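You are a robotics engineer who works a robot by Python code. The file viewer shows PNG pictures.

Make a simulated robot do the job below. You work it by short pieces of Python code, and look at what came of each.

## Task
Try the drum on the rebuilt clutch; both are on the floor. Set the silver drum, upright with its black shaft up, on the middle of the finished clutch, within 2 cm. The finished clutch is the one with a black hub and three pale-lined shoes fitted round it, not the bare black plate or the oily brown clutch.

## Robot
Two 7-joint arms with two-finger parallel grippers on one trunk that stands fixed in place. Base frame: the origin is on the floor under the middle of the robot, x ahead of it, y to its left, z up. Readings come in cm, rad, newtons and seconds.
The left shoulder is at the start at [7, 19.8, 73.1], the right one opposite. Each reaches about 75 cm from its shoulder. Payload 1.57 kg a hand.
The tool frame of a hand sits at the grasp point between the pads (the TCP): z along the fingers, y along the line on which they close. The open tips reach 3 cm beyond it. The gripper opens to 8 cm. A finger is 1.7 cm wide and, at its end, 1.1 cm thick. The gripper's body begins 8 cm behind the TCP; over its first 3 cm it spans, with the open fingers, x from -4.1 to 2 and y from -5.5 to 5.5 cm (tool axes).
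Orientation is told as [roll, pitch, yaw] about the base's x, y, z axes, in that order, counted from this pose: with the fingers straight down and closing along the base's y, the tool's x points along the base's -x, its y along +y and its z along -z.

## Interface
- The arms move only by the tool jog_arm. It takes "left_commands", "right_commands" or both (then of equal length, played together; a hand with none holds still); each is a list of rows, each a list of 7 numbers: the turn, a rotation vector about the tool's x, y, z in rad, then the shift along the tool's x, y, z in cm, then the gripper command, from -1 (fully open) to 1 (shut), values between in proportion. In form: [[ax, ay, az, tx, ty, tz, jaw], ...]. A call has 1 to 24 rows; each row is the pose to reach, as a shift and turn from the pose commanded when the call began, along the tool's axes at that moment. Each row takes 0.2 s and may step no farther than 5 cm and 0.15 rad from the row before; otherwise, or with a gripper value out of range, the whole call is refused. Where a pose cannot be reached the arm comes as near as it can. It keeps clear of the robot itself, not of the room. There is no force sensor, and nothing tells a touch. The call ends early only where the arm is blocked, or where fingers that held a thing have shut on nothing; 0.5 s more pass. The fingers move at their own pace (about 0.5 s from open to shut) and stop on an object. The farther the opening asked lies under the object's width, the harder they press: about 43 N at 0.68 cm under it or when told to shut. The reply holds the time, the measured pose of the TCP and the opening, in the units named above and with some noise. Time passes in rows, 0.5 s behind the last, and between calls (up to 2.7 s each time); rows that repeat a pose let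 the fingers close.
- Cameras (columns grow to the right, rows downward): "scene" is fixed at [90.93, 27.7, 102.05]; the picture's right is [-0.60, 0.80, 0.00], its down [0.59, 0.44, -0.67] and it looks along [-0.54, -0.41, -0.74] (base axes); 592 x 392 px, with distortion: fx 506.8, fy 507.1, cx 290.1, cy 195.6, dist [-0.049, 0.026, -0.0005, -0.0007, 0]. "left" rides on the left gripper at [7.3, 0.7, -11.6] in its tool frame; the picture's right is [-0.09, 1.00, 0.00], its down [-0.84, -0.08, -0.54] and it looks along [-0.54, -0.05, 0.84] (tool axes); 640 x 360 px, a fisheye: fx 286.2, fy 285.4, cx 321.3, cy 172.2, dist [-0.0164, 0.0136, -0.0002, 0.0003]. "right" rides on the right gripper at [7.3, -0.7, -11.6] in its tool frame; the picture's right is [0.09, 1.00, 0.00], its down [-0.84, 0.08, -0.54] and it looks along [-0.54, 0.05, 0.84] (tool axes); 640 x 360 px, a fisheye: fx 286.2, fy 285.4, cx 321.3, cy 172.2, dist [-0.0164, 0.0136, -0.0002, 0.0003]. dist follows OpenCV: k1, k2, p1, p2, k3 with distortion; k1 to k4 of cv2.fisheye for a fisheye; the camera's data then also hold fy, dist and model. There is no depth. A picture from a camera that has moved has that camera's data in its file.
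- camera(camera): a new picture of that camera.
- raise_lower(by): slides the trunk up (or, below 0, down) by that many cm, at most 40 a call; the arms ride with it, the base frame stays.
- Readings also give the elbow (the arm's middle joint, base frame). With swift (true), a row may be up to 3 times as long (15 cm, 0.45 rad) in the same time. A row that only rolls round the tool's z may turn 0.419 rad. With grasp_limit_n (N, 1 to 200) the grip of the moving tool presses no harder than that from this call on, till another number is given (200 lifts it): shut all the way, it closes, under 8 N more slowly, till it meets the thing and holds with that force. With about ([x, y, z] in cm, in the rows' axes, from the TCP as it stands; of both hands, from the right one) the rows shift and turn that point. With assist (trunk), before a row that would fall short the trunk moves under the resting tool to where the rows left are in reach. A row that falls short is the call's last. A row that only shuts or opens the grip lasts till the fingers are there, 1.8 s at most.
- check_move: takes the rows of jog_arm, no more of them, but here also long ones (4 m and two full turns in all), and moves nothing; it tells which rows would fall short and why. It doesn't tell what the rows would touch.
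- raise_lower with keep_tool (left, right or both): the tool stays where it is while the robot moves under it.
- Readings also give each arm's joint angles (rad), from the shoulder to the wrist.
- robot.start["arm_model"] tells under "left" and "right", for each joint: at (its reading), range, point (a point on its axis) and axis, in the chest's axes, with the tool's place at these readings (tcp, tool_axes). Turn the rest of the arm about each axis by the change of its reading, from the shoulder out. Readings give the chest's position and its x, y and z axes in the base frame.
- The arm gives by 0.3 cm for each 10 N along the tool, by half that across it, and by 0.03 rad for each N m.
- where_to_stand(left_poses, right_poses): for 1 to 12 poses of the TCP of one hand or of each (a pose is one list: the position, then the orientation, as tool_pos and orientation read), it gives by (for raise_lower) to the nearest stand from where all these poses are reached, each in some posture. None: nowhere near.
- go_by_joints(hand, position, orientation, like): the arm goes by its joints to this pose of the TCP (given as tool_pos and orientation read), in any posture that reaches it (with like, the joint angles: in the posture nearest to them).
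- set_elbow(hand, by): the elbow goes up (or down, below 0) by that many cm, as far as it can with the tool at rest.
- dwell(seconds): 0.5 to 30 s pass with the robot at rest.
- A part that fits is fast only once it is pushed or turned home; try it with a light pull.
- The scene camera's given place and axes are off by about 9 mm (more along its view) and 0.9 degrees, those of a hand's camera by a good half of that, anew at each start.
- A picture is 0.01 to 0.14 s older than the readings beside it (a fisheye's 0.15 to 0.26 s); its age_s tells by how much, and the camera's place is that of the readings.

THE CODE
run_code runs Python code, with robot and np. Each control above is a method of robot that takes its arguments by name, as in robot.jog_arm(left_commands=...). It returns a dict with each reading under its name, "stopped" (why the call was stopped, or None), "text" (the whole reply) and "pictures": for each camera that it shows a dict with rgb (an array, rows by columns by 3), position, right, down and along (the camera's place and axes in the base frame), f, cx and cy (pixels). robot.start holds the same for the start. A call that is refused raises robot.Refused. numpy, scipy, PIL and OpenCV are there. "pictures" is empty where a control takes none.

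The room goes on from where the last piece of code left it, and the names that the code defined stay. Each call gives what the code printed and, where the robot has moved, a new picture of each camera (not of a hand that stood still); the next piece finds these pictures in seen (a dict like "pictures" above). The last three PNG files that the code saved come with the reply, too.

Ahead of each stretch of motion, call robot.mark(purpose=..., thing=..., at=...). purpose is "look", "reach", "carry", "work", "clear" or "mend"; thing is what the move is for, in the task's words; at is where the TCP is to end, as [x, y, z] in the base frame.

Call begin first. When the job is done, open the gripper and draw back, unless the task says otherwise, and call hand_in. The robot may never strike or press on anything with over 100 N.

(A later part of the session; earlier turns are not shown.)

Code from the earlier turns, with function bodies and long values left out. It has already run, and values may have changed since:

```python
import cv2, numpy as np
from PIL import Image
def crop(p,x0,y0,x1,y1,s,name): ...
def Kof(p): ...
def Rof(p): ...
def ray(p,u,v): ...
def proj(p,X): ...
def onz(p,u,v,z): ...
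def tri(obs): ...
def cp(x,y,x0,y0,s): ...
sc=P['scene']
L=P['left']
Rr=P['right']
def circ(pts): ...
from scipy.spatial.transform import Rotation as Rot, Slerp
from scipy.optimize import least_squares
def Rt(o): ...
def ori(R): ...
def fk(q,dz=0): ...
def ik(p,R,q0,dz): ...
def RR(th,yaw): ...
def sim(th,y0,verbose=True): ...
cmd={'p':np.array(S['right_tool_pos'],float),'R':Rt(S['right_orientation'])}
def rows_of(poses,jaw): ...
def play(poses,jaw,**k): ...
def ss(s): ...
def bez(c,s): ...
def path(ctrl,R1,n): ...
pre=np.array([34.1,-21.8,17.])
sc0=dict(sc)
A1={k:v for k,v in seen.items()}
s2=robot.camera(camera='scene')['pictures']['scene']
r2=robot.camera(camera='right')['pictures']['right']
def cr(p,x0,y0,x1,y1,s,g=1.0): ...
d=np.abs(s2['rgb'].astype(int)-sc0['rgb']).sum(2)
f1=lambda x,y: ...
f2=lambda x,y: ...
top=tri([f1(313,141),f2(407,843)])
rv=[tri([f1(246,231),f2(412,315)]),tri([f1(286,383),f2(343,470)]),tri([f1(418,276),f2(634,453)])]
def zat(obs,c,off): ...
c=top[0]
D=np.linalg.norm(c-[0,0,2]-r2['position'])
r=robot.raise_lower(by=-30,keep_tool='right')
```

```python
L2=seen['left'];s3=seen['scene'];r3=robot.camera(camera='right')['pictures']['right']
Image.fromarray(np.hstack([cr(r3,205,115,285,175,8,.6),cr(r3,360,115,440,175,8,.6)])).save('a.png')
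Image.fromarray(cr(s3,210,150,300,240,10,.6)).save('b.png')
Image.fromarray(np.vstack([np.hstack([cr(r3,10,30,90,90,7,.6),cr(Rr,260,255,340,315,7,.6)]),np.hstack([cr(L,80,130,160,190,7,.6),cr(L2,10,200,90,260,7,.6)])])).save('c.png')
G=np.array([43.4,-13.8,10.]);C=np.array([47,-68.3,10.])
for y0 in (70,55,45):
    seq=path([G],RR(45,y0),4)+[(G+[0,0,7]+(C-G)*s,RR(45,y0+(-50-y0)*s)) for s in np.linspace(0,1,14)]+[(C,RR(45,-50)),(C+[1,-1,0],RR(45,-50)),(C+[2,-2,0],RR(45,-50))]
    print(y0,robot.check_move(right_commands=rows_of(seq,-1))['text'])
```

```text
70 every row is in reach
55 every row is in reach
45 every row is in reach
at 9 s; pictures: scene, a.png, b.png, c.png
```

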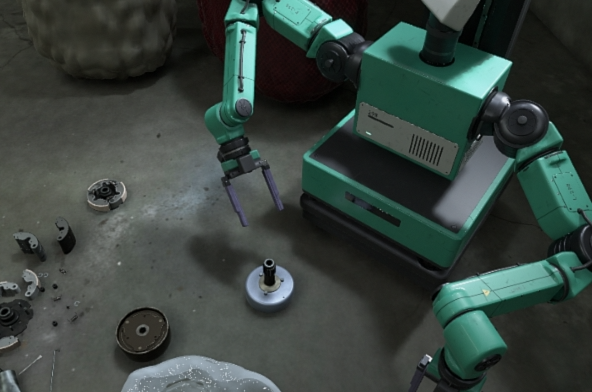

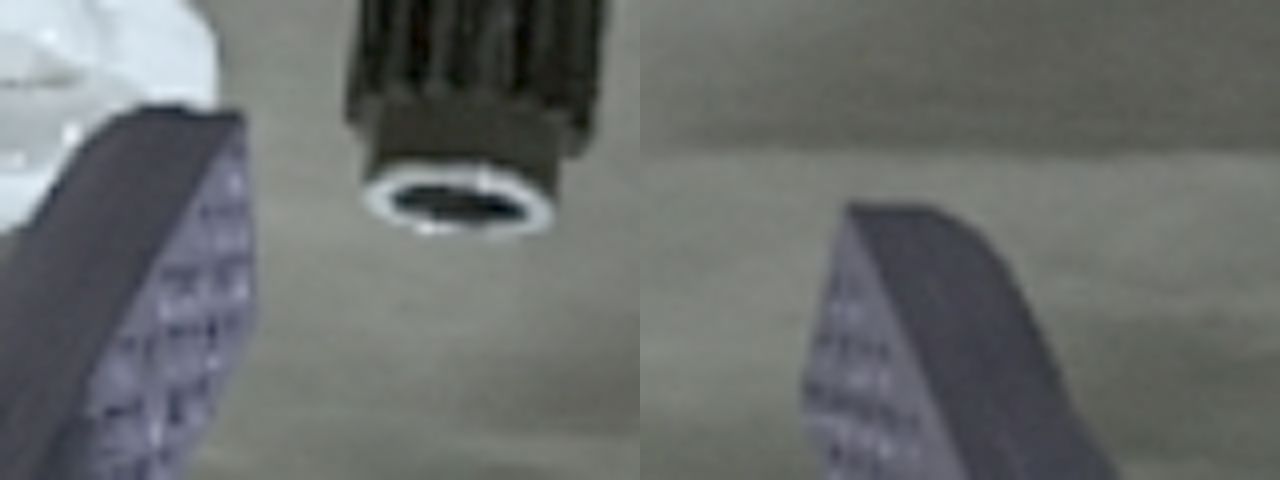

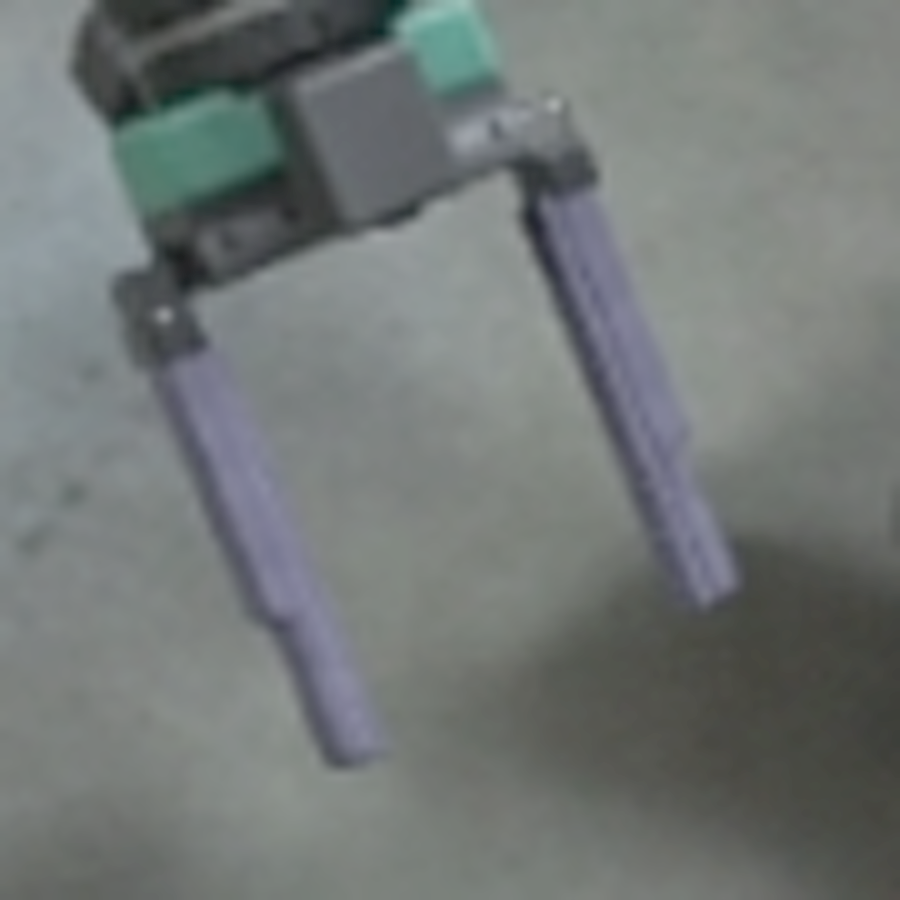

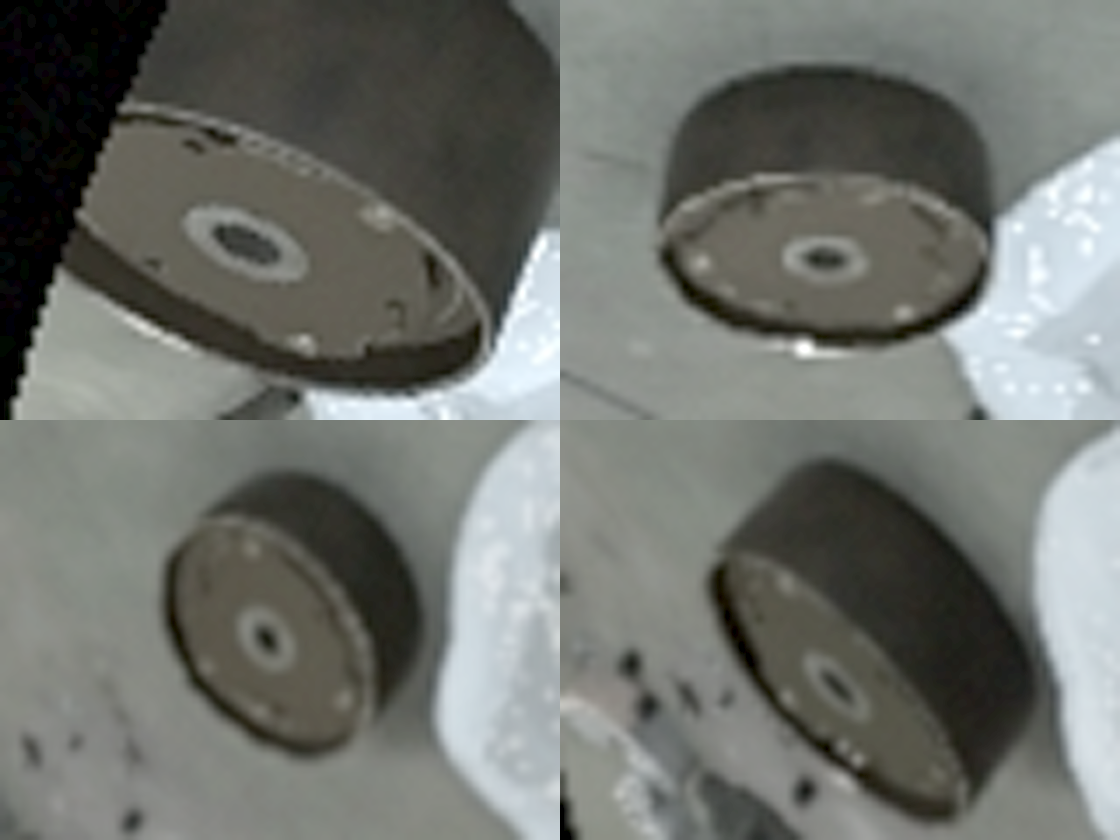

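```python
def adj(p,x):
    q=dict(p);R=Rof(p);q['position']=np.array(p['position'])+R@x[:3];R=R@Rot.from_rotvec(x[3:6]).as_matrix()
    q['right'],q['down'],q['along']=R.T;return q
o=lambda c,p,x,y,x0,y0,s:(c,p,cp(x,y,x0,y0,s))
OB={
'hub':[o(0,sc,524,149,0,160,5),o(1,Rr,396,472,70,150,10)],
'brown':[o(0,sc,713,850,0,160,5),o(1,r3,246,243,10,30,7),o(1,Rr,826-560,258,260,255,7),o(2,L,266,638-420,80,130,7),o(2,L2,837-560,686-420,10,200,7)],
'top0':[o(0,sc,496,232,240,220,10),o(2,L,184,360,80,0,12)],
'rv0':[o(0,sc,399,360,240,220,10),o(1,Rr,347,475,340,120,9)],
'white':[o(0,sc,596,517,0,160,5),(1,Rr,(207,241.5))],
'white2':[o(0,sc,660,289,0,160,5),o(1,Rr,880,453,70,150,10),o(2,L,523,292,0,80,12)],
'spot':[o(0,sc,610,8,0,160,5)],
'top':[o(0,s2,313,141,230,245,8),o(1,r2,407,843,200,0,6)],
'ra':[o(0,s2,246,231,230,245,8),o(1,r2,412,315,200,0,6)],
'rb':[o(0,s2,286,383,230,245,8),o(1,r2,343,470,200,0,6)],
'rc':[o(0,s2,418,276,230,245,8),o(1,r2,634,453,200,0,6)],
}
del OB['spot']
print('top px r2',cp(407,843,200,0,6),'r3',cp(458,203,205,115,8))
print({a:b for a,b in r3.items() if a!='rgb'})
Image.fromarray(np.vstack([r2['rgb'],r3['rgb']])).save('a.png')
Image.fromarray(np.hstack([cr(s2,230,245,310,325,8,.7),cr(s3,230,245,310,325,8,.7)])).save('b.png')
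```

```text
top px r2 (267.4166666666667, 140.08333333333334) r3 (261.8125, 139.9375)
{'position': array([ 30.45, -34.63,  20.02]), 'right': array([-0.958,  0.28 , -0.066]), 'down': array([-0.003,  0.219,  0.976]), 'along': array([ 0.288,  0.935, -0.209]), 'f': 286.2, 'cx': 321.3, 'cy': 172.2, 'fy': 285.4, 'dist': array([-0.016,  0.014, -0.   ,  0.   ]), 'model': 'fisheye', 'age_s': 0.202}
at 9 s; pictures: a.png, b.png
```

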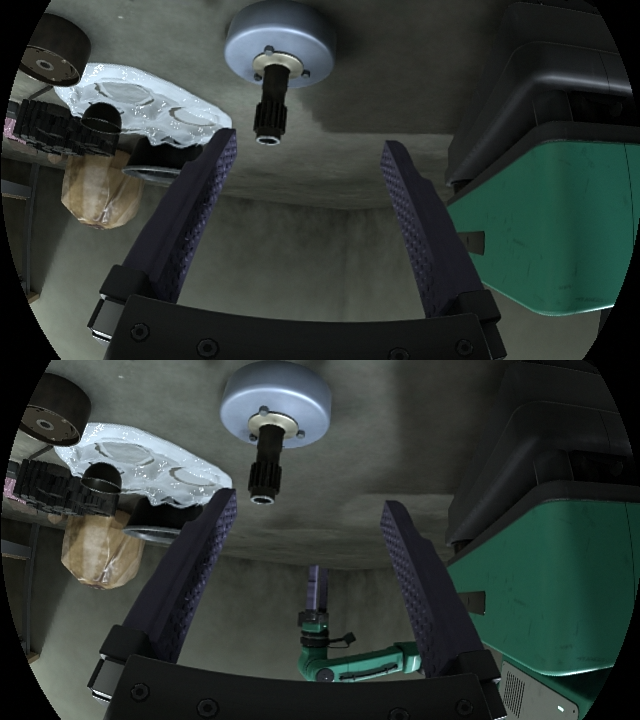

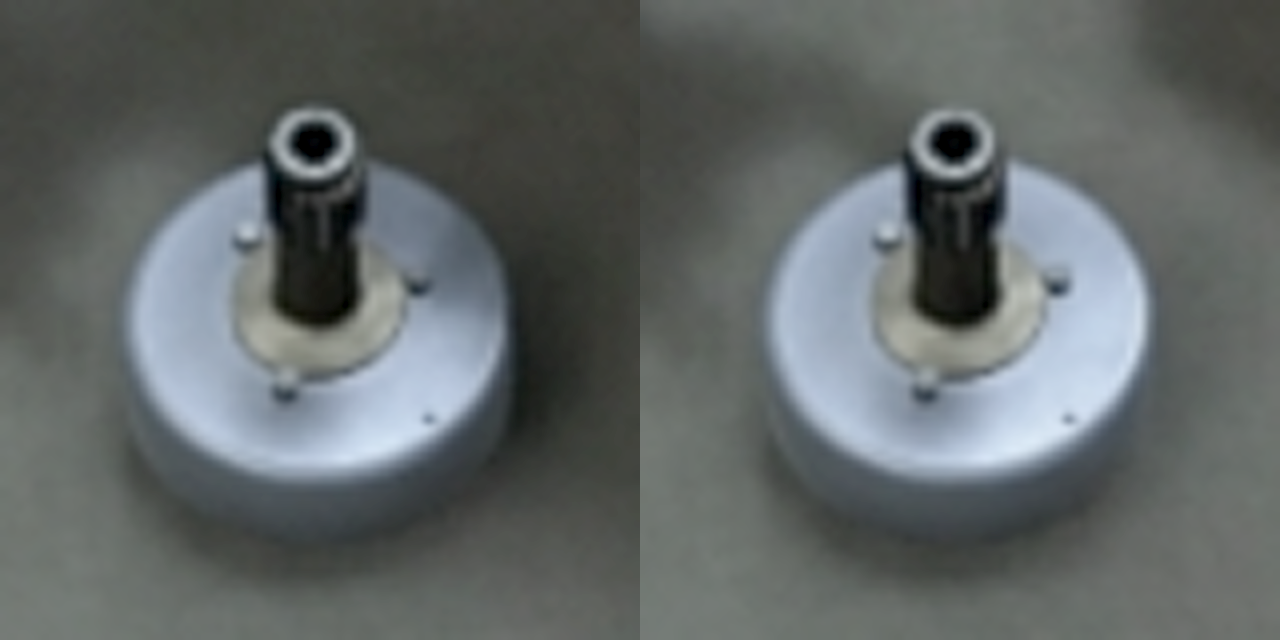

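```python
OB['top'].append(o(1,r3,458,203,205,115,8))
T3=(np.array(r['right_tool_pos']),Rt(r['right_orientation']))
tipobs=[cp(243,116,205,115,8),cp(848-640,205,360,115,8)]
tipobs2=[cp(258,315,205,115,8),cp(802-640,400,360,115,8)]
for xx in (.85,-.85): print(proj(r3,[T3[0]+T3[1]@np.array([xx,y,3]) for y in(-4,4)]))
print(tipobs,tipobs2)
stip=[cp(362,760,210,150,10),cp(716,598,210,150,10)]
print(proj(s3,[T3[0]+T3[1]@np.array([0,y,3]) for y in(-4.45,4.45)]),stip)
def BA(OB,floor=('white','white2')):
    names=list(OB);pics=[]
    for n in names:
        for c,p,uv in OB[n]:
            if c and not any(p is z for z in pics): pics.append(p)
    X0=np.array([tri([(p,*uv) for c,p,uv in OB[n]])[0] for n in names]);nc=18+6*len(pics)
    ix=lambda p:[i for i,z in enumerate(pics) if z is p][0]
    def cam(x,c,p):
        if c: p=adj(p,x[18+6*ix(p):][:6])
        return adj(p,x[6*c:6*c+6])
    def toworld(x,p,X):
        q=adj(p,x[18+6*ix(p):][:6]);return q['position']+Rof(q)@np.linalg.solve(Rof(p),X-p['position'])
    def toread(x,p,X):
        q=adj(p,x[18+6*ix(p):][:6]);return p['position']+Rof(p)@np.linalg.solve(Rof(q),X-q['position'])
    sig=np.r_[[.6,.6,.9,.01,.01,.01],[.3,.3,.4,.006,.006,.006]*2,[.3,.3,.3,.005,.005,.005]*len(pics)]
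    def f(x):
        X=x[nc:].reshape(-1,3);res=[x[:nc]/sig];D=dict(zip(names,X))
        for n in names:
            for c,p,uv in OB[n]: res.append((proj(cam(x,c,p),D[n])[0]-uv)/.5)
            if n in floor: res.append([D[n][2]/.1])
        res.append((D['top'][:2]-(D['ra']+D['rb']+D['rc'])[:2]/3)/.1);res.append([(D['top'][2]-D['top0'][2])/.05,(D['ra'][2]-D['rv0'][2])/.05])
        q=adj(r3,x[6:12])
        for y,a,b,s in zip((-1,1),tipobs,tipobs2,stip):
            res.append((proj(q,T3[0]+T3[1]@np.array([0,4*y,3]))[0]-(np.array(a)+b)/2)/2.)
            res.append((proj(cam(x,0,s3),toworld(x,r3,T3[0]+T3[1]@np.array([0,4.45*y,3])))[0]-s)/1.)
        return np.concatenate(res)
    s=least_squares(f,np.r_[np.zeros(nc),X0.ravel()],loss='soft_l1',f_scale=2,x_scale=np.r_[sig,np.ones(X0.size)]);x=s.x
    print('cost',s.cost);print(x[:nc].reshape(-1,6))
    return x,dict(zip(names,x[nc:].reshape(-1,3))),cam,toread
xb,D,camf,toread=BA(OB)
for n in D: print(n,D[n],toread(xb,r3,D[n]))
```

```text
[[252.838 122.693]
 [392.746 134.572]]
[[253.375 149.047]
 [386.846 159.765]]
[(234.9375, 129.0625), (385.5625, 140.1875)] [(236.8125, 153.9375), (379.8125, 164.5625)]
[[253.591 224.626]
 [287.494 208.205]] [(245.75, 225.55), (281.15, 209.35)]
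cost 10.981403611610117
[[ 0.658  0.245 -0.309  0.006  0.009 -0.011]
 [ 0.561 -0.342  0.677  0.001  0.005  0.005]
 [-0.171  0.06  -0.115 -0.002 -0.004 -0.001]
 [ 0.155 -0.032  0.019 -0.001  0.003  0.002]
 [ 0.204 -0.019 -0.042  0.     0.     0.001]
 [-0.121  0.081 -0.003 -0.001 -0.001 -0.001]
 [-0.046 -0.021 -0.061 -0.    -0.001  0.   ]
 [-0.327 -0.081 -0.054  0.001 -0.002 -0.   ]]
hub [ 45.943 -66.174   3.2  ] [ 46.165 -66.189   3.239]
brown [ 67.913 -26.239   4.262] [ 68.141 -26.258   4.332]
top0 [ 35.086 -12.315  11.742] [ 35.308 -12.328  11.774]
rv0 [ 34.974 -15.232   4.296] [ 35.204 -15.245   4.327]
white [ 58.34  -46.592   0.021] [ 58.569 -46.609   0.077]
white2 [ 46.575 -55.529  -0.018] [ 46.802 -55.543   0.023]
top [ 42.028 -12.609  11.744] [ 42.249 -12.624  11.784]
ra [ 41.583 -15.557   4.295] [ 41.813 -15.571   4.334]
rb [ 44.88  -11.527   4.241] [ 45.111 -11.542   4.285]
rc [ 39.73  -10.751   4.195] [ 39.961 -10.764   4.232]
at 9 s; pictures: none, as the robot has not moved
```

```python
cmd['p']=np.array([34.3,-21.8,17.0]);cmd['R']=RR(45,70)
G=np.array([42.25,-12.6,9.9]);RG=RR(45,55)
ps=path([G-4*RG[:,2],G],RG,9)
print(robot.check_move(right_commands=rows_of(ps,-1))['text'])
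robot.mark(purpose='reach',thing='silver drum',at=G.tolist())
r=play(ps,-1)
```

```text
every row is in reach
t: 11.8
left_tool_pos: [49.14, 30.49, 16.39]
left_orientation: [0.0, 0.004, -0.001]
left_grip_width: 8.02
left_joint angles: [0.916, 0.965, -0.909, 1.689, 1.229, -1.705, 0.579]
left_elbow: [20.57, 39.07, 34.63]
right_tool_pos: [42.22, -12.57, 10.0]
right_orientation: [-0.002, -0.785, 0.957]
right_grip_width: 8.01
right_joint angles: [-0.002, 1.061, -0.581, 2.238, 0.93, -0.712, -0.161]
right_elbow: [9.37, -41.15, 29.82]
right joints allow a turn about the tool's z of: [2.618, -3.142]
trunk travel left (down, up): [-0.4, 93.6]
chest position: [0.1, 0.04, 43.08]
chest axes: [[1.0, 0.0, -0.0021], [0.0, 1.0, -0.0001], [0.0021, 0.0001, 1.0]]
at 12 s; pictures: scene, right
```

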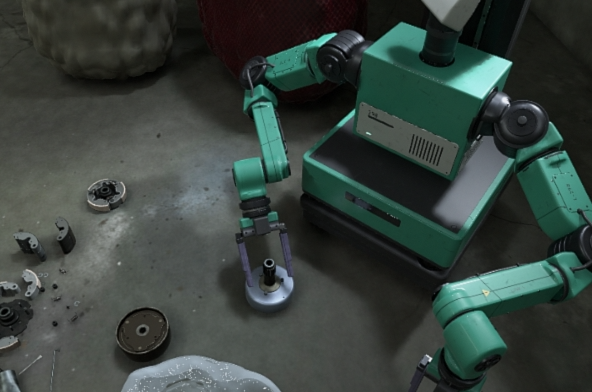

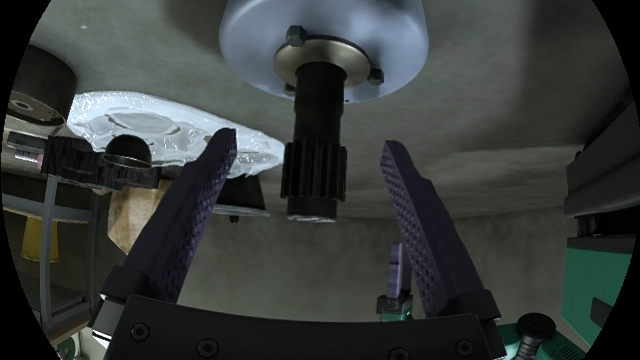

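```python
r4=seen['right'];s4=seen['scene'];T4=(np.array(r['right_tool_pos']),Rt(r['right_orientation']))
q=adj(r4,xb[6:12])
print('TCP px',proj(q,T4[0]), proj(q,T4[0]+[0,0,1.8]),proj(q,T4[0]+[0,0,-5.7]))
Image.fromarray(cr(r4,200,0,450,240,4,.5)).save('a.png')
Image.fromarray(cr(s4,220,215,320,320,9,.6)).save('b.png')
```

```text
TCP px [[312.231 180.155]] [[309.63  219.647]] [[319.916  72.358]]
at 12 s; pictures: a.png, b.png
```

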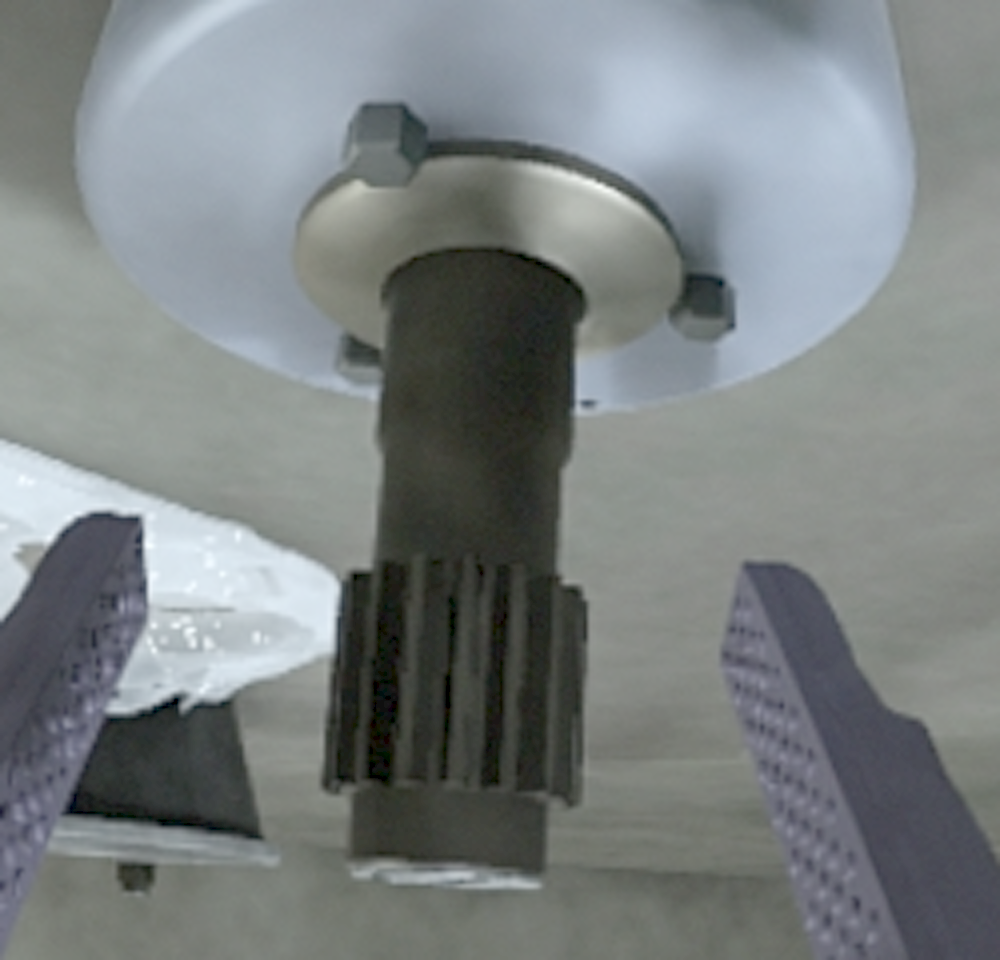

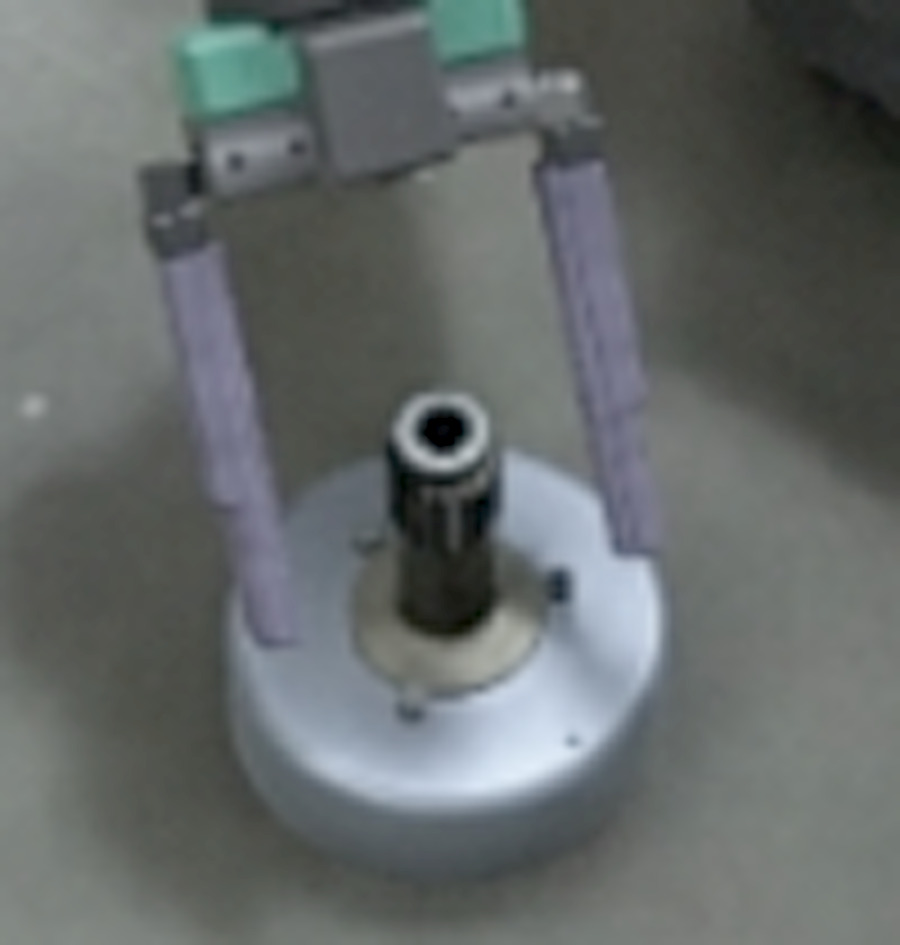

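```python
OB['top'].append(o(1,r4,447,874,200,0,4));OB['ra'].append(o(1,r4,384,162,200,0,4));OB['rc'].append(o(1,r4,704,324,200,0,4))
robot.mark(purpose='reach',thing='silver drum',at=G.tolist())
r=play([(cmd['p'],cmd['R'])],1)
```

```text
t: 12.7
left_tool_pos: [49.13, 30.48, 16.39]
left_orientation: [0.0, 0.004, -0.001]
left_grip_width: 8.02
left_joint angles: [0.916, 0.965, -0.909, 1.689, 1.229, -1.705, 0.579]
left_elbow: [20.57, 39.07, 34.63]
right_tool_pos: [42.33, -12.69, 9.9]
right_orientation: [-0.001, -0.786, 0.96]
right_grip_width: 2.83
right_joint angles: [0.0, 1.063, -0.581, 2.238, 0.934, -0.717, -0.161]
right_elbow: [9.37, -41.15, 29.82]
right joints allow a turn about the tool's z of: [2.618, -3.142]
trunk travel left (down, up): [-0.4, 93.6]
chest position: [0.1, 0.03, 43.08]
chest axes: [[1.0, 0.0, -0.0022], [0.0, 1.0, -0.0001], [0.0022, 0.0001, 1.0]]
at 13 s; pictures: scene, right
```

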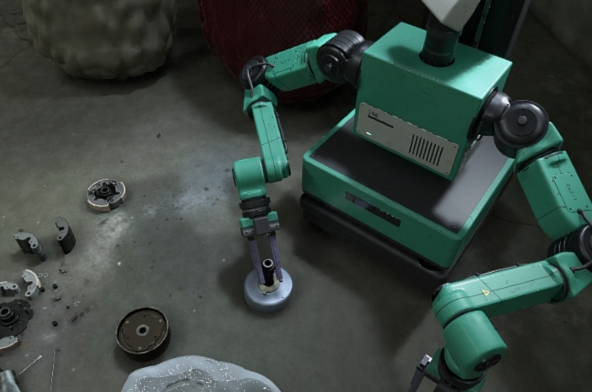

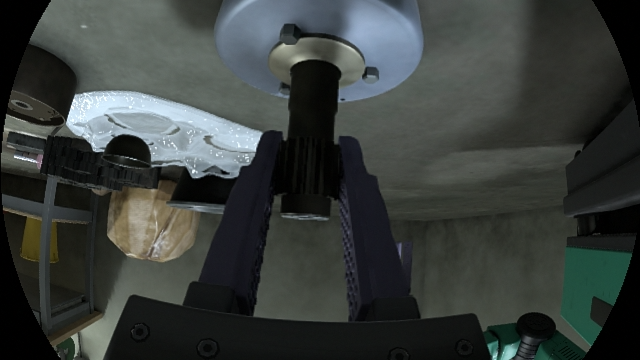

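```python
r5=seen['right'];s5=seen['scene'];T5=(np.array(r['right_tool_pos']),Rt(r['right_orientation']))
W=np.array([46,-51,16.]);RW=RR(45,-18)
n=22;ps=[]
for i in range(1,n+1):
    s=ss(i/n);p=bez([G,G+[0,0,7],[44,-25,16.5],W],s)
    fr=(p[1]-G[1])/(W[1]-G[1]);ps.append((p,RR(45,55+(-18-55)*fr)))
rw=np.array(rows_of(ps,1));print(np.linalg.norm(np.diff(rw[:,:3],axis=0),axis=1).max(),np.linalg.norm(np.diff(rw[:,3:6],axis=0),axis=1).max())
c=robot.check_move(right_commands=rows_of(ps,1))['text'];print(c)
if 'every row' in c:
    robot.mark(purpose='carry',thing='silver drum',at=W.tolist())
    r=play(ps,1)
```

```text
0.11471106466116468 3.47132294487259
every row is in reach
t: 18.1
left_tool_pos: [49.14, 30.46, 16.41]
left_orientation: [0.002, 0.004, -0.001]
left_grip_width: 8.02
left_joint angles: [0.918, 0.965, -0.908, 1.691, 1.229, -1.705, 0.581]
left_elbow: [20.57, 39.07, 34.63]
right_tool_pos: [45.83, -51.04, 15.74]
right_orientation: [0.005, -0.784, -0.32]
right_grip_width: 2.88
right_joint angles: [-0.562, 1.011, 0.407, 1.929, 0.661, -0.831, 0.576]
right_elbow: [2.7, -41.78, 31.17]
right joints allow a turn about the tool's z of: [2.793, -3.84]
trunk travel left (down, up): [-0.4, 93.6]
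chest position: [0.11, 0.01, 42.97]
chest axes: [[1.0, 0.0, -0.003], [0.0, 1.0, 0.0016], [0.003, -0.0016, 1.0]]
at 18 s; pictures: scene, right
```

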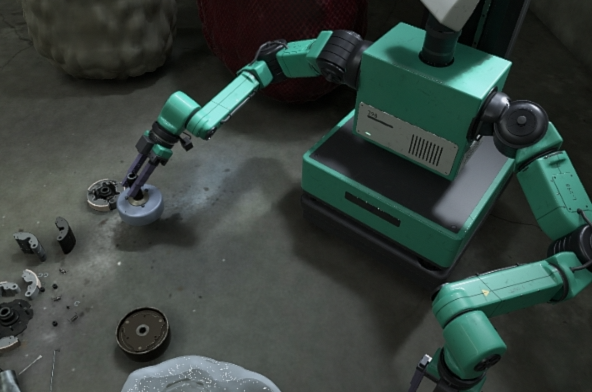

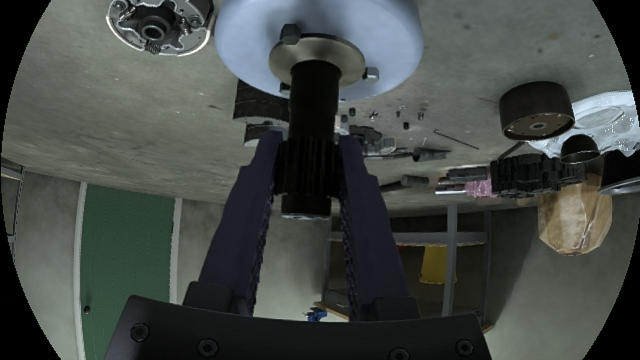

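```python
rr=robot.camera(camera='right');r6=rr['pictures']['right'];s6=robot.camera(camera='scene')['pictures']['scene']
print(rr['text']);print({a:b for a,b in r6.items() if a!='rgb'});print(seen['right']['position'])
Image.fromarray(cr(r6,95,0,235,75,9,.6)).save('a.png')
Image.fromarray(cr(s6,75,150,175,235,11,.6)).save('b.png')
Image.fromarray(cr(r6,400,0,600,160,6,.7)).save('c.png')
q=adj(r6,xb[6:12])
for n in ('hub','brown','white','white2'): print(n,proj(q,D[n]))
```

```text
taken
{'position': array([ 33.06, -47.5 ,  19.02]), 'right': array([ 0.246,  0.967, -0.061]), 'down': array([0.222, 0.005, 0.975]), 'along': array([ 0.944, -0.253, -0.213]), 'f': 286.2, 'cx': 321.3, 'cy': 172.2, 'fy': 285.4, 'dist': array([-0.016,  0.014, -0.   ,  0.   ]), 'model': 'fisheye', 'age_s': 0.187}
[ 33.06 -47.5   19.02]
hub [[152.068  31.154]]
brown [[539.116 125.446]]
white [[393.733  50.952]]
white2 [[269.568 -24.039]]
at 18 s; pictures: a.png, b.png, c.png
```

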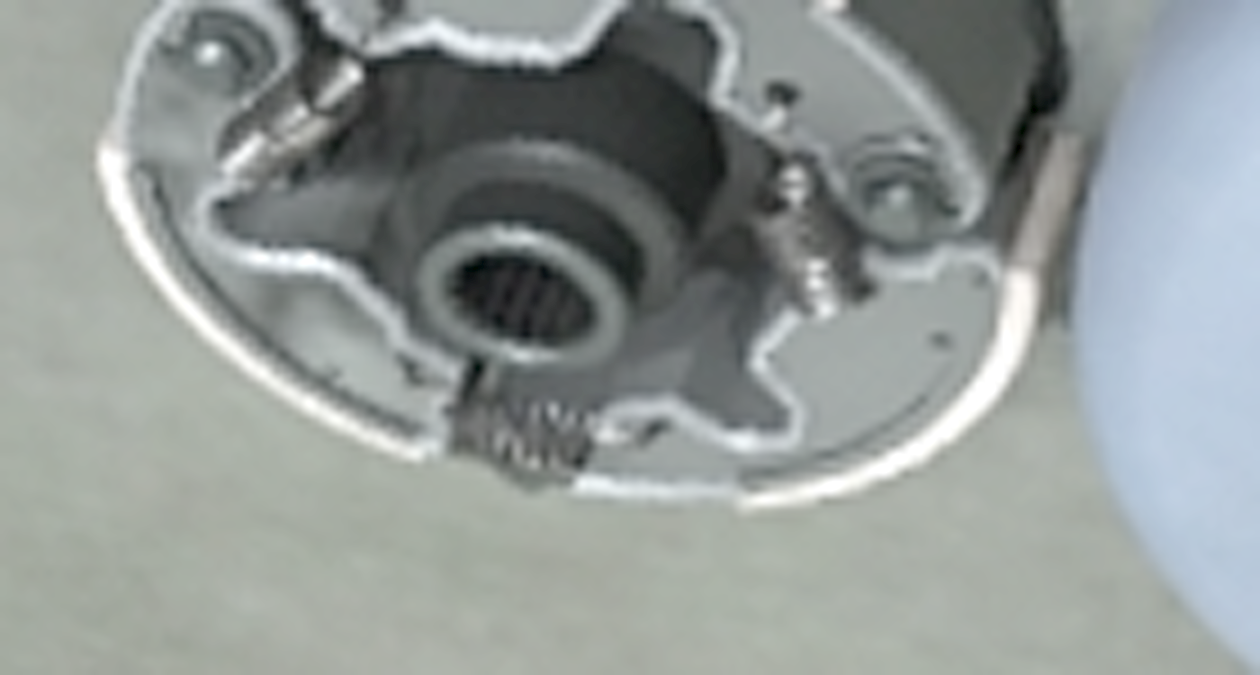

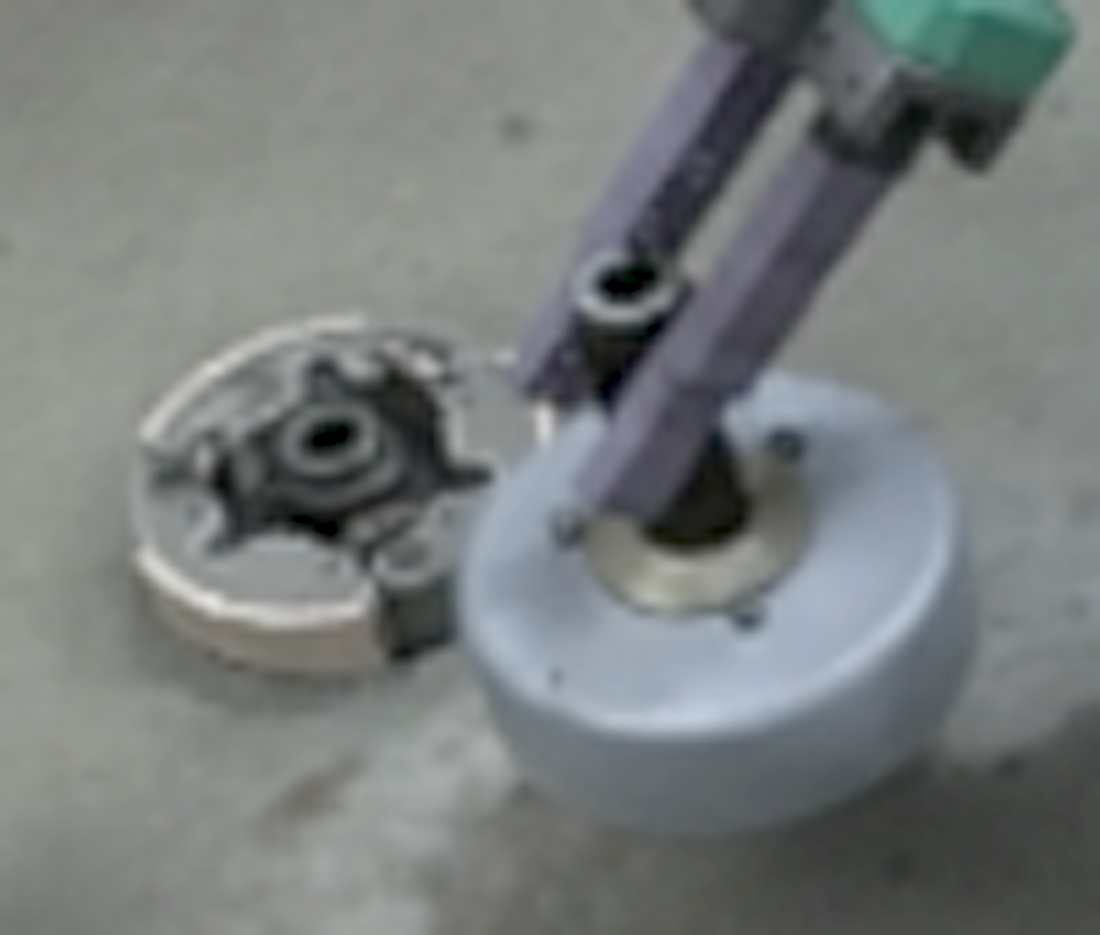

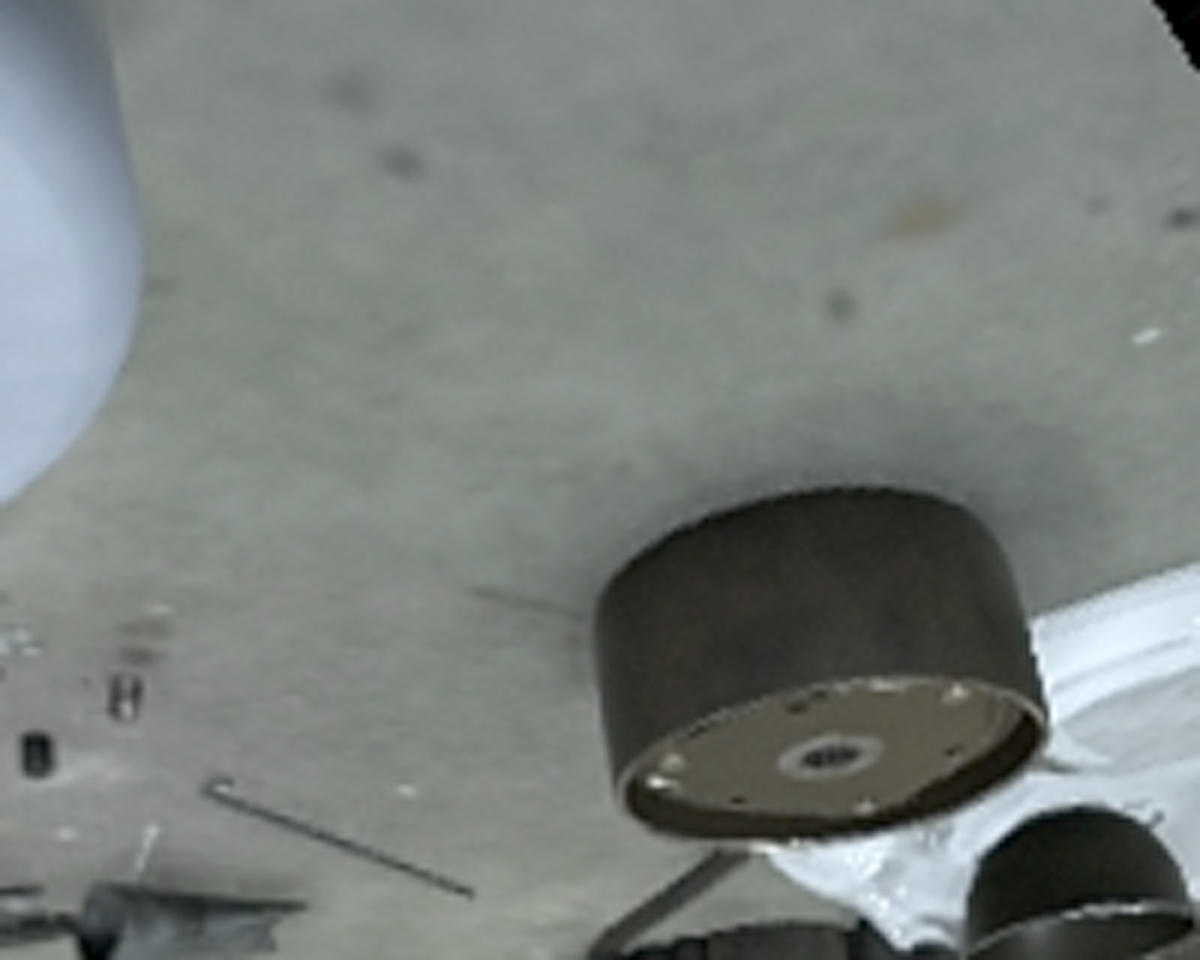

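```python
T6=(np.array(r['right_tool_pos']),Rt(r['right_orientation']))
OB['hub']+= [o(1,r6,524,294,95,0,9),o(0,s6,328,438,75,150,11)]
OB['brown'].append(o(1,r6,831,756,400,0,6))
OB['w3']=[o(0,sc,970,752,0,160,5),o(1,r6,1145,336,400,0,6),(1,Rr,(298.5,243.5))]
OB['w4']=[o(0,sc,366,1049,0,160,5),o(1,r6,405,791,400,0,6)]
OB['lin1']=[o(0,s6,143,436,75,150,11),o(1,r6,428,452,95,0,9)]
OB['lin2']=[o(0,s6,368,610,75,150,11),o(1,r6,1020,272,95,0,9)]
Image.fromarray(cr(r6,200,0,450,240,4,.5)).save('a.png')
OB['htop']=[o(0,s6,628,285,75,150,11),(1,r6,(305.3,216.3))]
OB['hra']=[o(0,s6,746,612,75,150,11),(1,r6,(289.3,38.5))]
OB['hra']=[o(0,s6,788,436,75,150,11),(1,r6,(289.3,38.5))]
OB['hrc']=[o(0,s6,744,610,75,150,11),(1,r6,(371.5,78))]
xb,D,camf,toread=BA(OB,floor=('white','white2','w3','w4'))
for n in D: print(n,D[n],toread(xb,r6,D[n]),[np.round(proj(camf(xb,c,p),D[n])[0]-uv,1).tolist() for c,p,uv in OB[n]])
q=camf(xb,1,r6)
rim=[(100,165),(135,255),(210,345),(310,415),(420,462),(745,511),(870,490),(970,420),(1025,340),(1036,275),(842,2)]
for z in (2,2.2,2.4,2.6): print(z,circ([onz(q,*cp(x,y,95,0,9),z) for x,y in rim]))
q=camf(xb,1,r4)
for z in (3.2,3.5,3.8): print('drum',z,circ([onz(q,*cp(x,y,200,0,4),z) for x,y in [(76,150),(110,255),(200,335),(330,390),(600,412),(760,372),(870,290),(914,180)]]))
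print(T6[0])
```

```text
cost 74.8961937637546
[[ 0.602  0.164 -0.495  0.006  0.009 -0.013]
 [ 0.546 -0.412  0.608 -0.004  0.006  0.004]
 [-0.166  0.078 -0.134 -0.002 -0.003 -0.002]
 [ 0.206  0.007  0.002  0.     0.004  0.003]
 [ 0.021 -0.193 -0.023 -0.004 -0.    -0.002]
 [ 0.153 -0.02  -0.067  0.     0.     0.003]
 [-0.127  0.097 -0.029 -0.001 -0.001 -0.002]
 [-0.036 -0.018 -0.046  0.    -0.001  0.   ]
 [-0.389 -0.104  0.038 -0.    -0.002  0.   ]
 [ 0.009  0.029 -0.139  0.001  0.    -0.001]]
hub [ 46.07  -66.203   3.152] [ 46.072 -66.194   3.249] [[0.0, 0.0], [0.0, -0.1], [-0.0, 0.1], [0.0, 0.1]]
brown [ 68.043 -26.244   4.198] [ 68.072 -26.25    4.336] [[0.1, 0.5], [0.0, -0.1], [-0.6, -0.6], [-0.1, -0.0], [-0.0, -0.0], [0.2, 0.5]]
top0 [ 35.133 -12.334  11.772] [ 35.193 -12.342  12.042] [[0.1, 0.0], [-0.1, 0.0]]
rv0 [ 35.031 -15.141   4.37 ] [ 35.067 -15.129   4.633] [[0.2, 0.2], [-0.1, -0.0]]
white [ 58.486 -46.55    0.042] [ 58.491 -46.54    0.154] [[0.2, 0.4], [-0.3, -0.1]]
white2 [ 46.7   -55.51   -0.016] [ 46.7   -55.493   0.107] [[0.0, -0.2], [0.0, 0.1], [0.1, 0.0]]
top [ 42.093 -12.613  11.774] [ 42.152 -12.625  12.023] [[0.1, 0.2], [-0.1, -0.1], [-0.0, 0.0], [0.0, 0.1]]
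ra [ 41.632 -15.576   4.363] [ 41.667 -15.567   4.605] [[0.2, -0.2], [-0.0, -0.1], [-0.0, 0.1]]
rb [ 44.945 -11.515   4.314] [ 44.983 -11.508   4.558] [[-0.2, 0.0], [0.1, 0.0]]
rc [ 39.807 -10.736   4.297] [ 39.846 -10.726   4.558] [[0.1, -0.1], [-0.1, 0.3], [0.0, -0.2]]
w3 [ 56.346 -23.43   -0.011] [ 56.365 -23.418   0.168] [[-0.3, -1.0], [-0.3, -0.4], [14.8, 0.7]]
w4 [ 82.179 -33.216  -0.002] [ 82.191 -33.22    0.076] [[-0.0, -0.0], [0.0, -0.0]]
lin1 [ 48.483 -70.623   2.299] [ 48.48  -70.614   2.377] [[0.1, 0.2], [-0.1, 0.1]]
lin2 [ 48.693 -61.931   2.342] [ 48.696 -61.921   2.442] [[-0.3, -0.5], [0.1, -0.1]]
htop [ 45.773 -50.892  17.627] [ 45.827 -50.921  17.765] [[0.1, 0.1], [-0.0, 0.0]]
hra [ 42.822 -51.294  10.314] [ 42.854 -51.301  10.46 ] [[-0.2, -0.2], [0.0, -0.0]]
hrc [ 46.941 -48.125  10.179] [ 46.974 -48.135  10.321] [[-0.0, -0.0], [0.0, -0.0]]
2 (array([ 46.438, -66.711]), np.float64(5.2696251745774925), np.float64(0.04079983328481878))
2.2 (array([ 46.28, -66.47]), np.float64(5.204856239328477), np.float64(0.040298362748941864))
2.4 (array([ 46.122, -66.229]), np.float64(5.140087304080644), np.float64(0.03979689221306363))
2.6 (array([ 45.965, -65.988]), np.float64(5.075318368832423), np.float64(0.0392954216771839))
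drum 3.2 (array([ 42.29 , -12.415]), np.float64(5.669053496666431), np.float64(0.06364612039874414))
drum 3.5 (array([ 42.053, -12.772]), np.float64(5.484384672417868), np.float64(0.061572854688882496))
drum 3.8 (array([ 41.817, -13.13 ]), np.float64(5.2997158481693125), np.float64(0.059499588979018386))
[ 45.83 -51.04  15.74]
at 18 s; pictures: a.png
```

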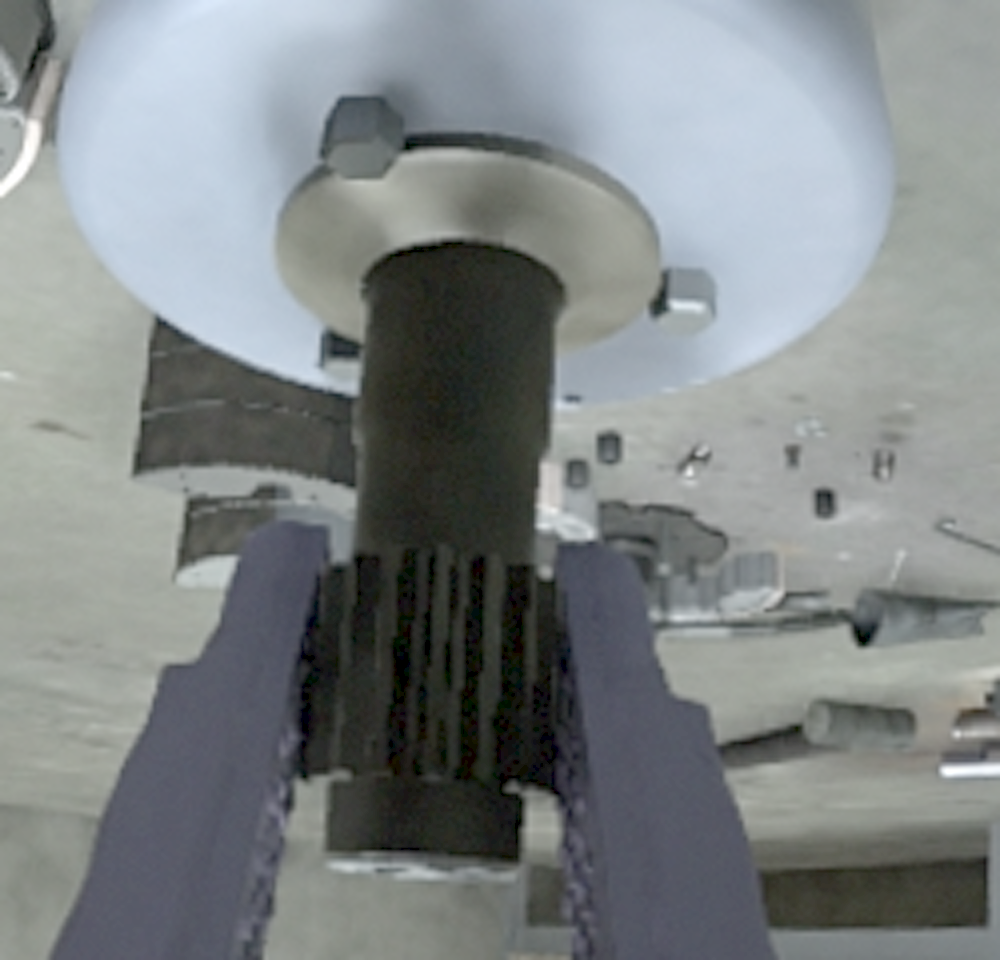

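```python
OB['w3']=OB['w3'][:2]
xb,D,camf,toread=BA(OB,floor=('white','white2','w3','w4'))
H=toread(xb,r6,D['hub']);off=T6[1].T@(toread(xb,r6,D['htop'])-T6[0]);print(D['hub'],H,off,D['top'],D['htop'])
RC=RR(45,-50);ow=RC@off
C=np.array([H[0]-ow[0]+0.1,H[1]-ow[1]-0.05,14.2]);print(C)
ps=path([[46,-60,16.2],C+[0,0,1.5],C],RC,12)
c=robot.check_move(right_commands=rows_of(ps+[(C-[0,0,4.5],RC)],1))['text'];print(c)
if 'every row' in c:
    robot.mark(purpose='carry',thing='silver drum onto the finished clutch',at=C.tolist())
    r=play(ps,1)
```

```text
cost 12.87544960078016
[[ 0.732  0.246 -0.634  0.006  0.008 -0.012]
 [ 0.579 -0.367  0.612 -0.001  0.004  0.004]
 [-0.141  0.074 -0.13  -0.002 -0.004 -0.002]
 [ 0.141 -0.021  0.081 -0.001  0.003  0.002]
 [ 0.066 -0.011 -0.08  -0.001 -0.001 -0.001]
 [ 0.151 -0.029 -0.051  0.     0.001  0.002]
 [-0.102  0.087 -0.023 -0.001 -0.001 -0.002]
 [-0.037 -0.013 -0.05  -0.    -0.001  0.   ]
 [-0.37  -0.105 -0.002 -0.    -0.002  0.   ]
 [-0.001 -0.012 -0.169  0.001  0.    -0.001]]
[ 46.076 -66.331   3.146] [ 46.141 -66.385   3.11 ] [-1.458  0.132 -1.413] [ 42.1   -12.611  11.748] [ 45.838 -50.861  17.787]
[ 46.12  -66.495  14.2  ]
every row is in reach
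t: 20.8
left_tool_pos: [49.14, 30.47, 16.41]
left_orientation: [0.002, 0.004, -0.001]
left_grip_width: 8.02
left_joint angles: [0.918, 0.965, -0.908, 1.691, 1.229, -1.705, 0.581]
left_elbow: [20.34, 39.02, 34.69]
right_tool_pos: [46.08, -66.43, 14.1]
right_orientation: [-0.002, -0.783, -0.87]
right_grip_width: 2.88
right_joint angles: [0.035, 1.091, -0.065, 1.295, 0.503, -0.852, 0.929]
right_elbow: [10.28, -41.89, 31.35]
right joints allow a turn about the tool's z of: [3.665, -4.363]
trunk travel left (down, up): [-0.4, 93.6]
chest position: [0.12, -0.01, 42.97]
chest axes: [[1.0, 0.0, -0.0033], [0.0, 1.0, 0.0021], [0.0033, -0.0021, 1.0]]
at 21 s; pictures: scene, right
```

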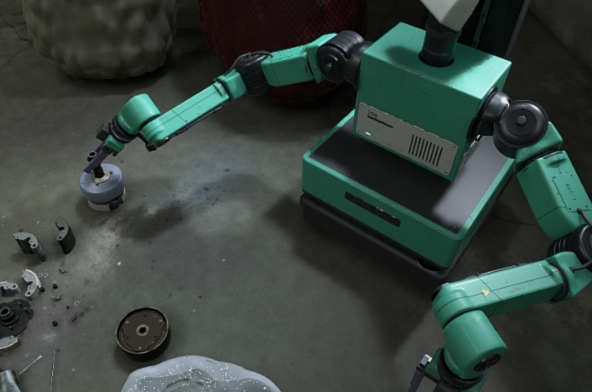

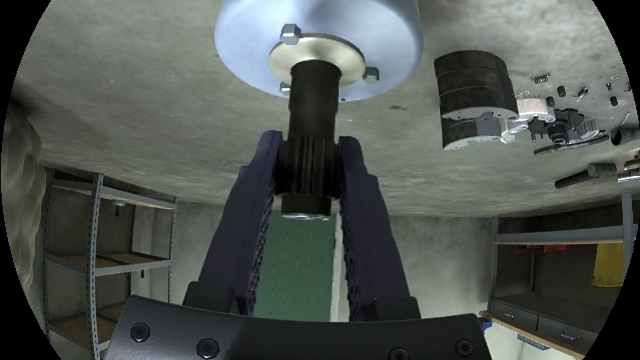

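```python
def avg(cam,n=4):
    l=[robot.camera(camera=cam)['pictures'][cam] for _ in range(n)];p=dict(l[-1]);p['rgb']=np.mean([x['rgb'] for x in l],0).astype(np.uint8);return p
s7=avg('scene');r7=avg('right',2);T7=(np.array(r['right_tool_pos']),Rt(r['right_orientation']))
def overlay(p,q,box,s,circs,g=.6):
    im=cr(p,*box,s,g).copy()
    for c,rad,col in circs:
        a=np.linspace(0,2*np.pi,60);uv=proj(q,np.array(c)+np.c_[rad*np.cos(a),rad*np.sin(a),0*a])
        for u,v in uv: cv2.circle(im,(int(round((u-box[0]+.5)*s-.5)),int(round((v-box[1]+.5)*s-.5))),1,col,-1)
    return im
qs=camf(xb,0,s7);h=D['hub'];zb=T7[0][2]-9.75
box=(72,142,132,220)
Image.fromarray(np.hstack([cr(s7,*box,12,.6),overlay(s7,qs,box,12,[([h[0],h[1],2.35],5.15,(255,0,0)),([h[0],h[1],zb],5.5,(0,255,0)),([h[0],h[1],zb+3.45],5.5,(0,255,255)),([h[0],h[1],zb+11.77],1.1,(255,255,0))])])).save('a.png')
Image.fromarray(cr(r7,420,30,640,170,6,.7)).save('b.png')
```

```text
at 21 s; pictures: a.png, b.png
```

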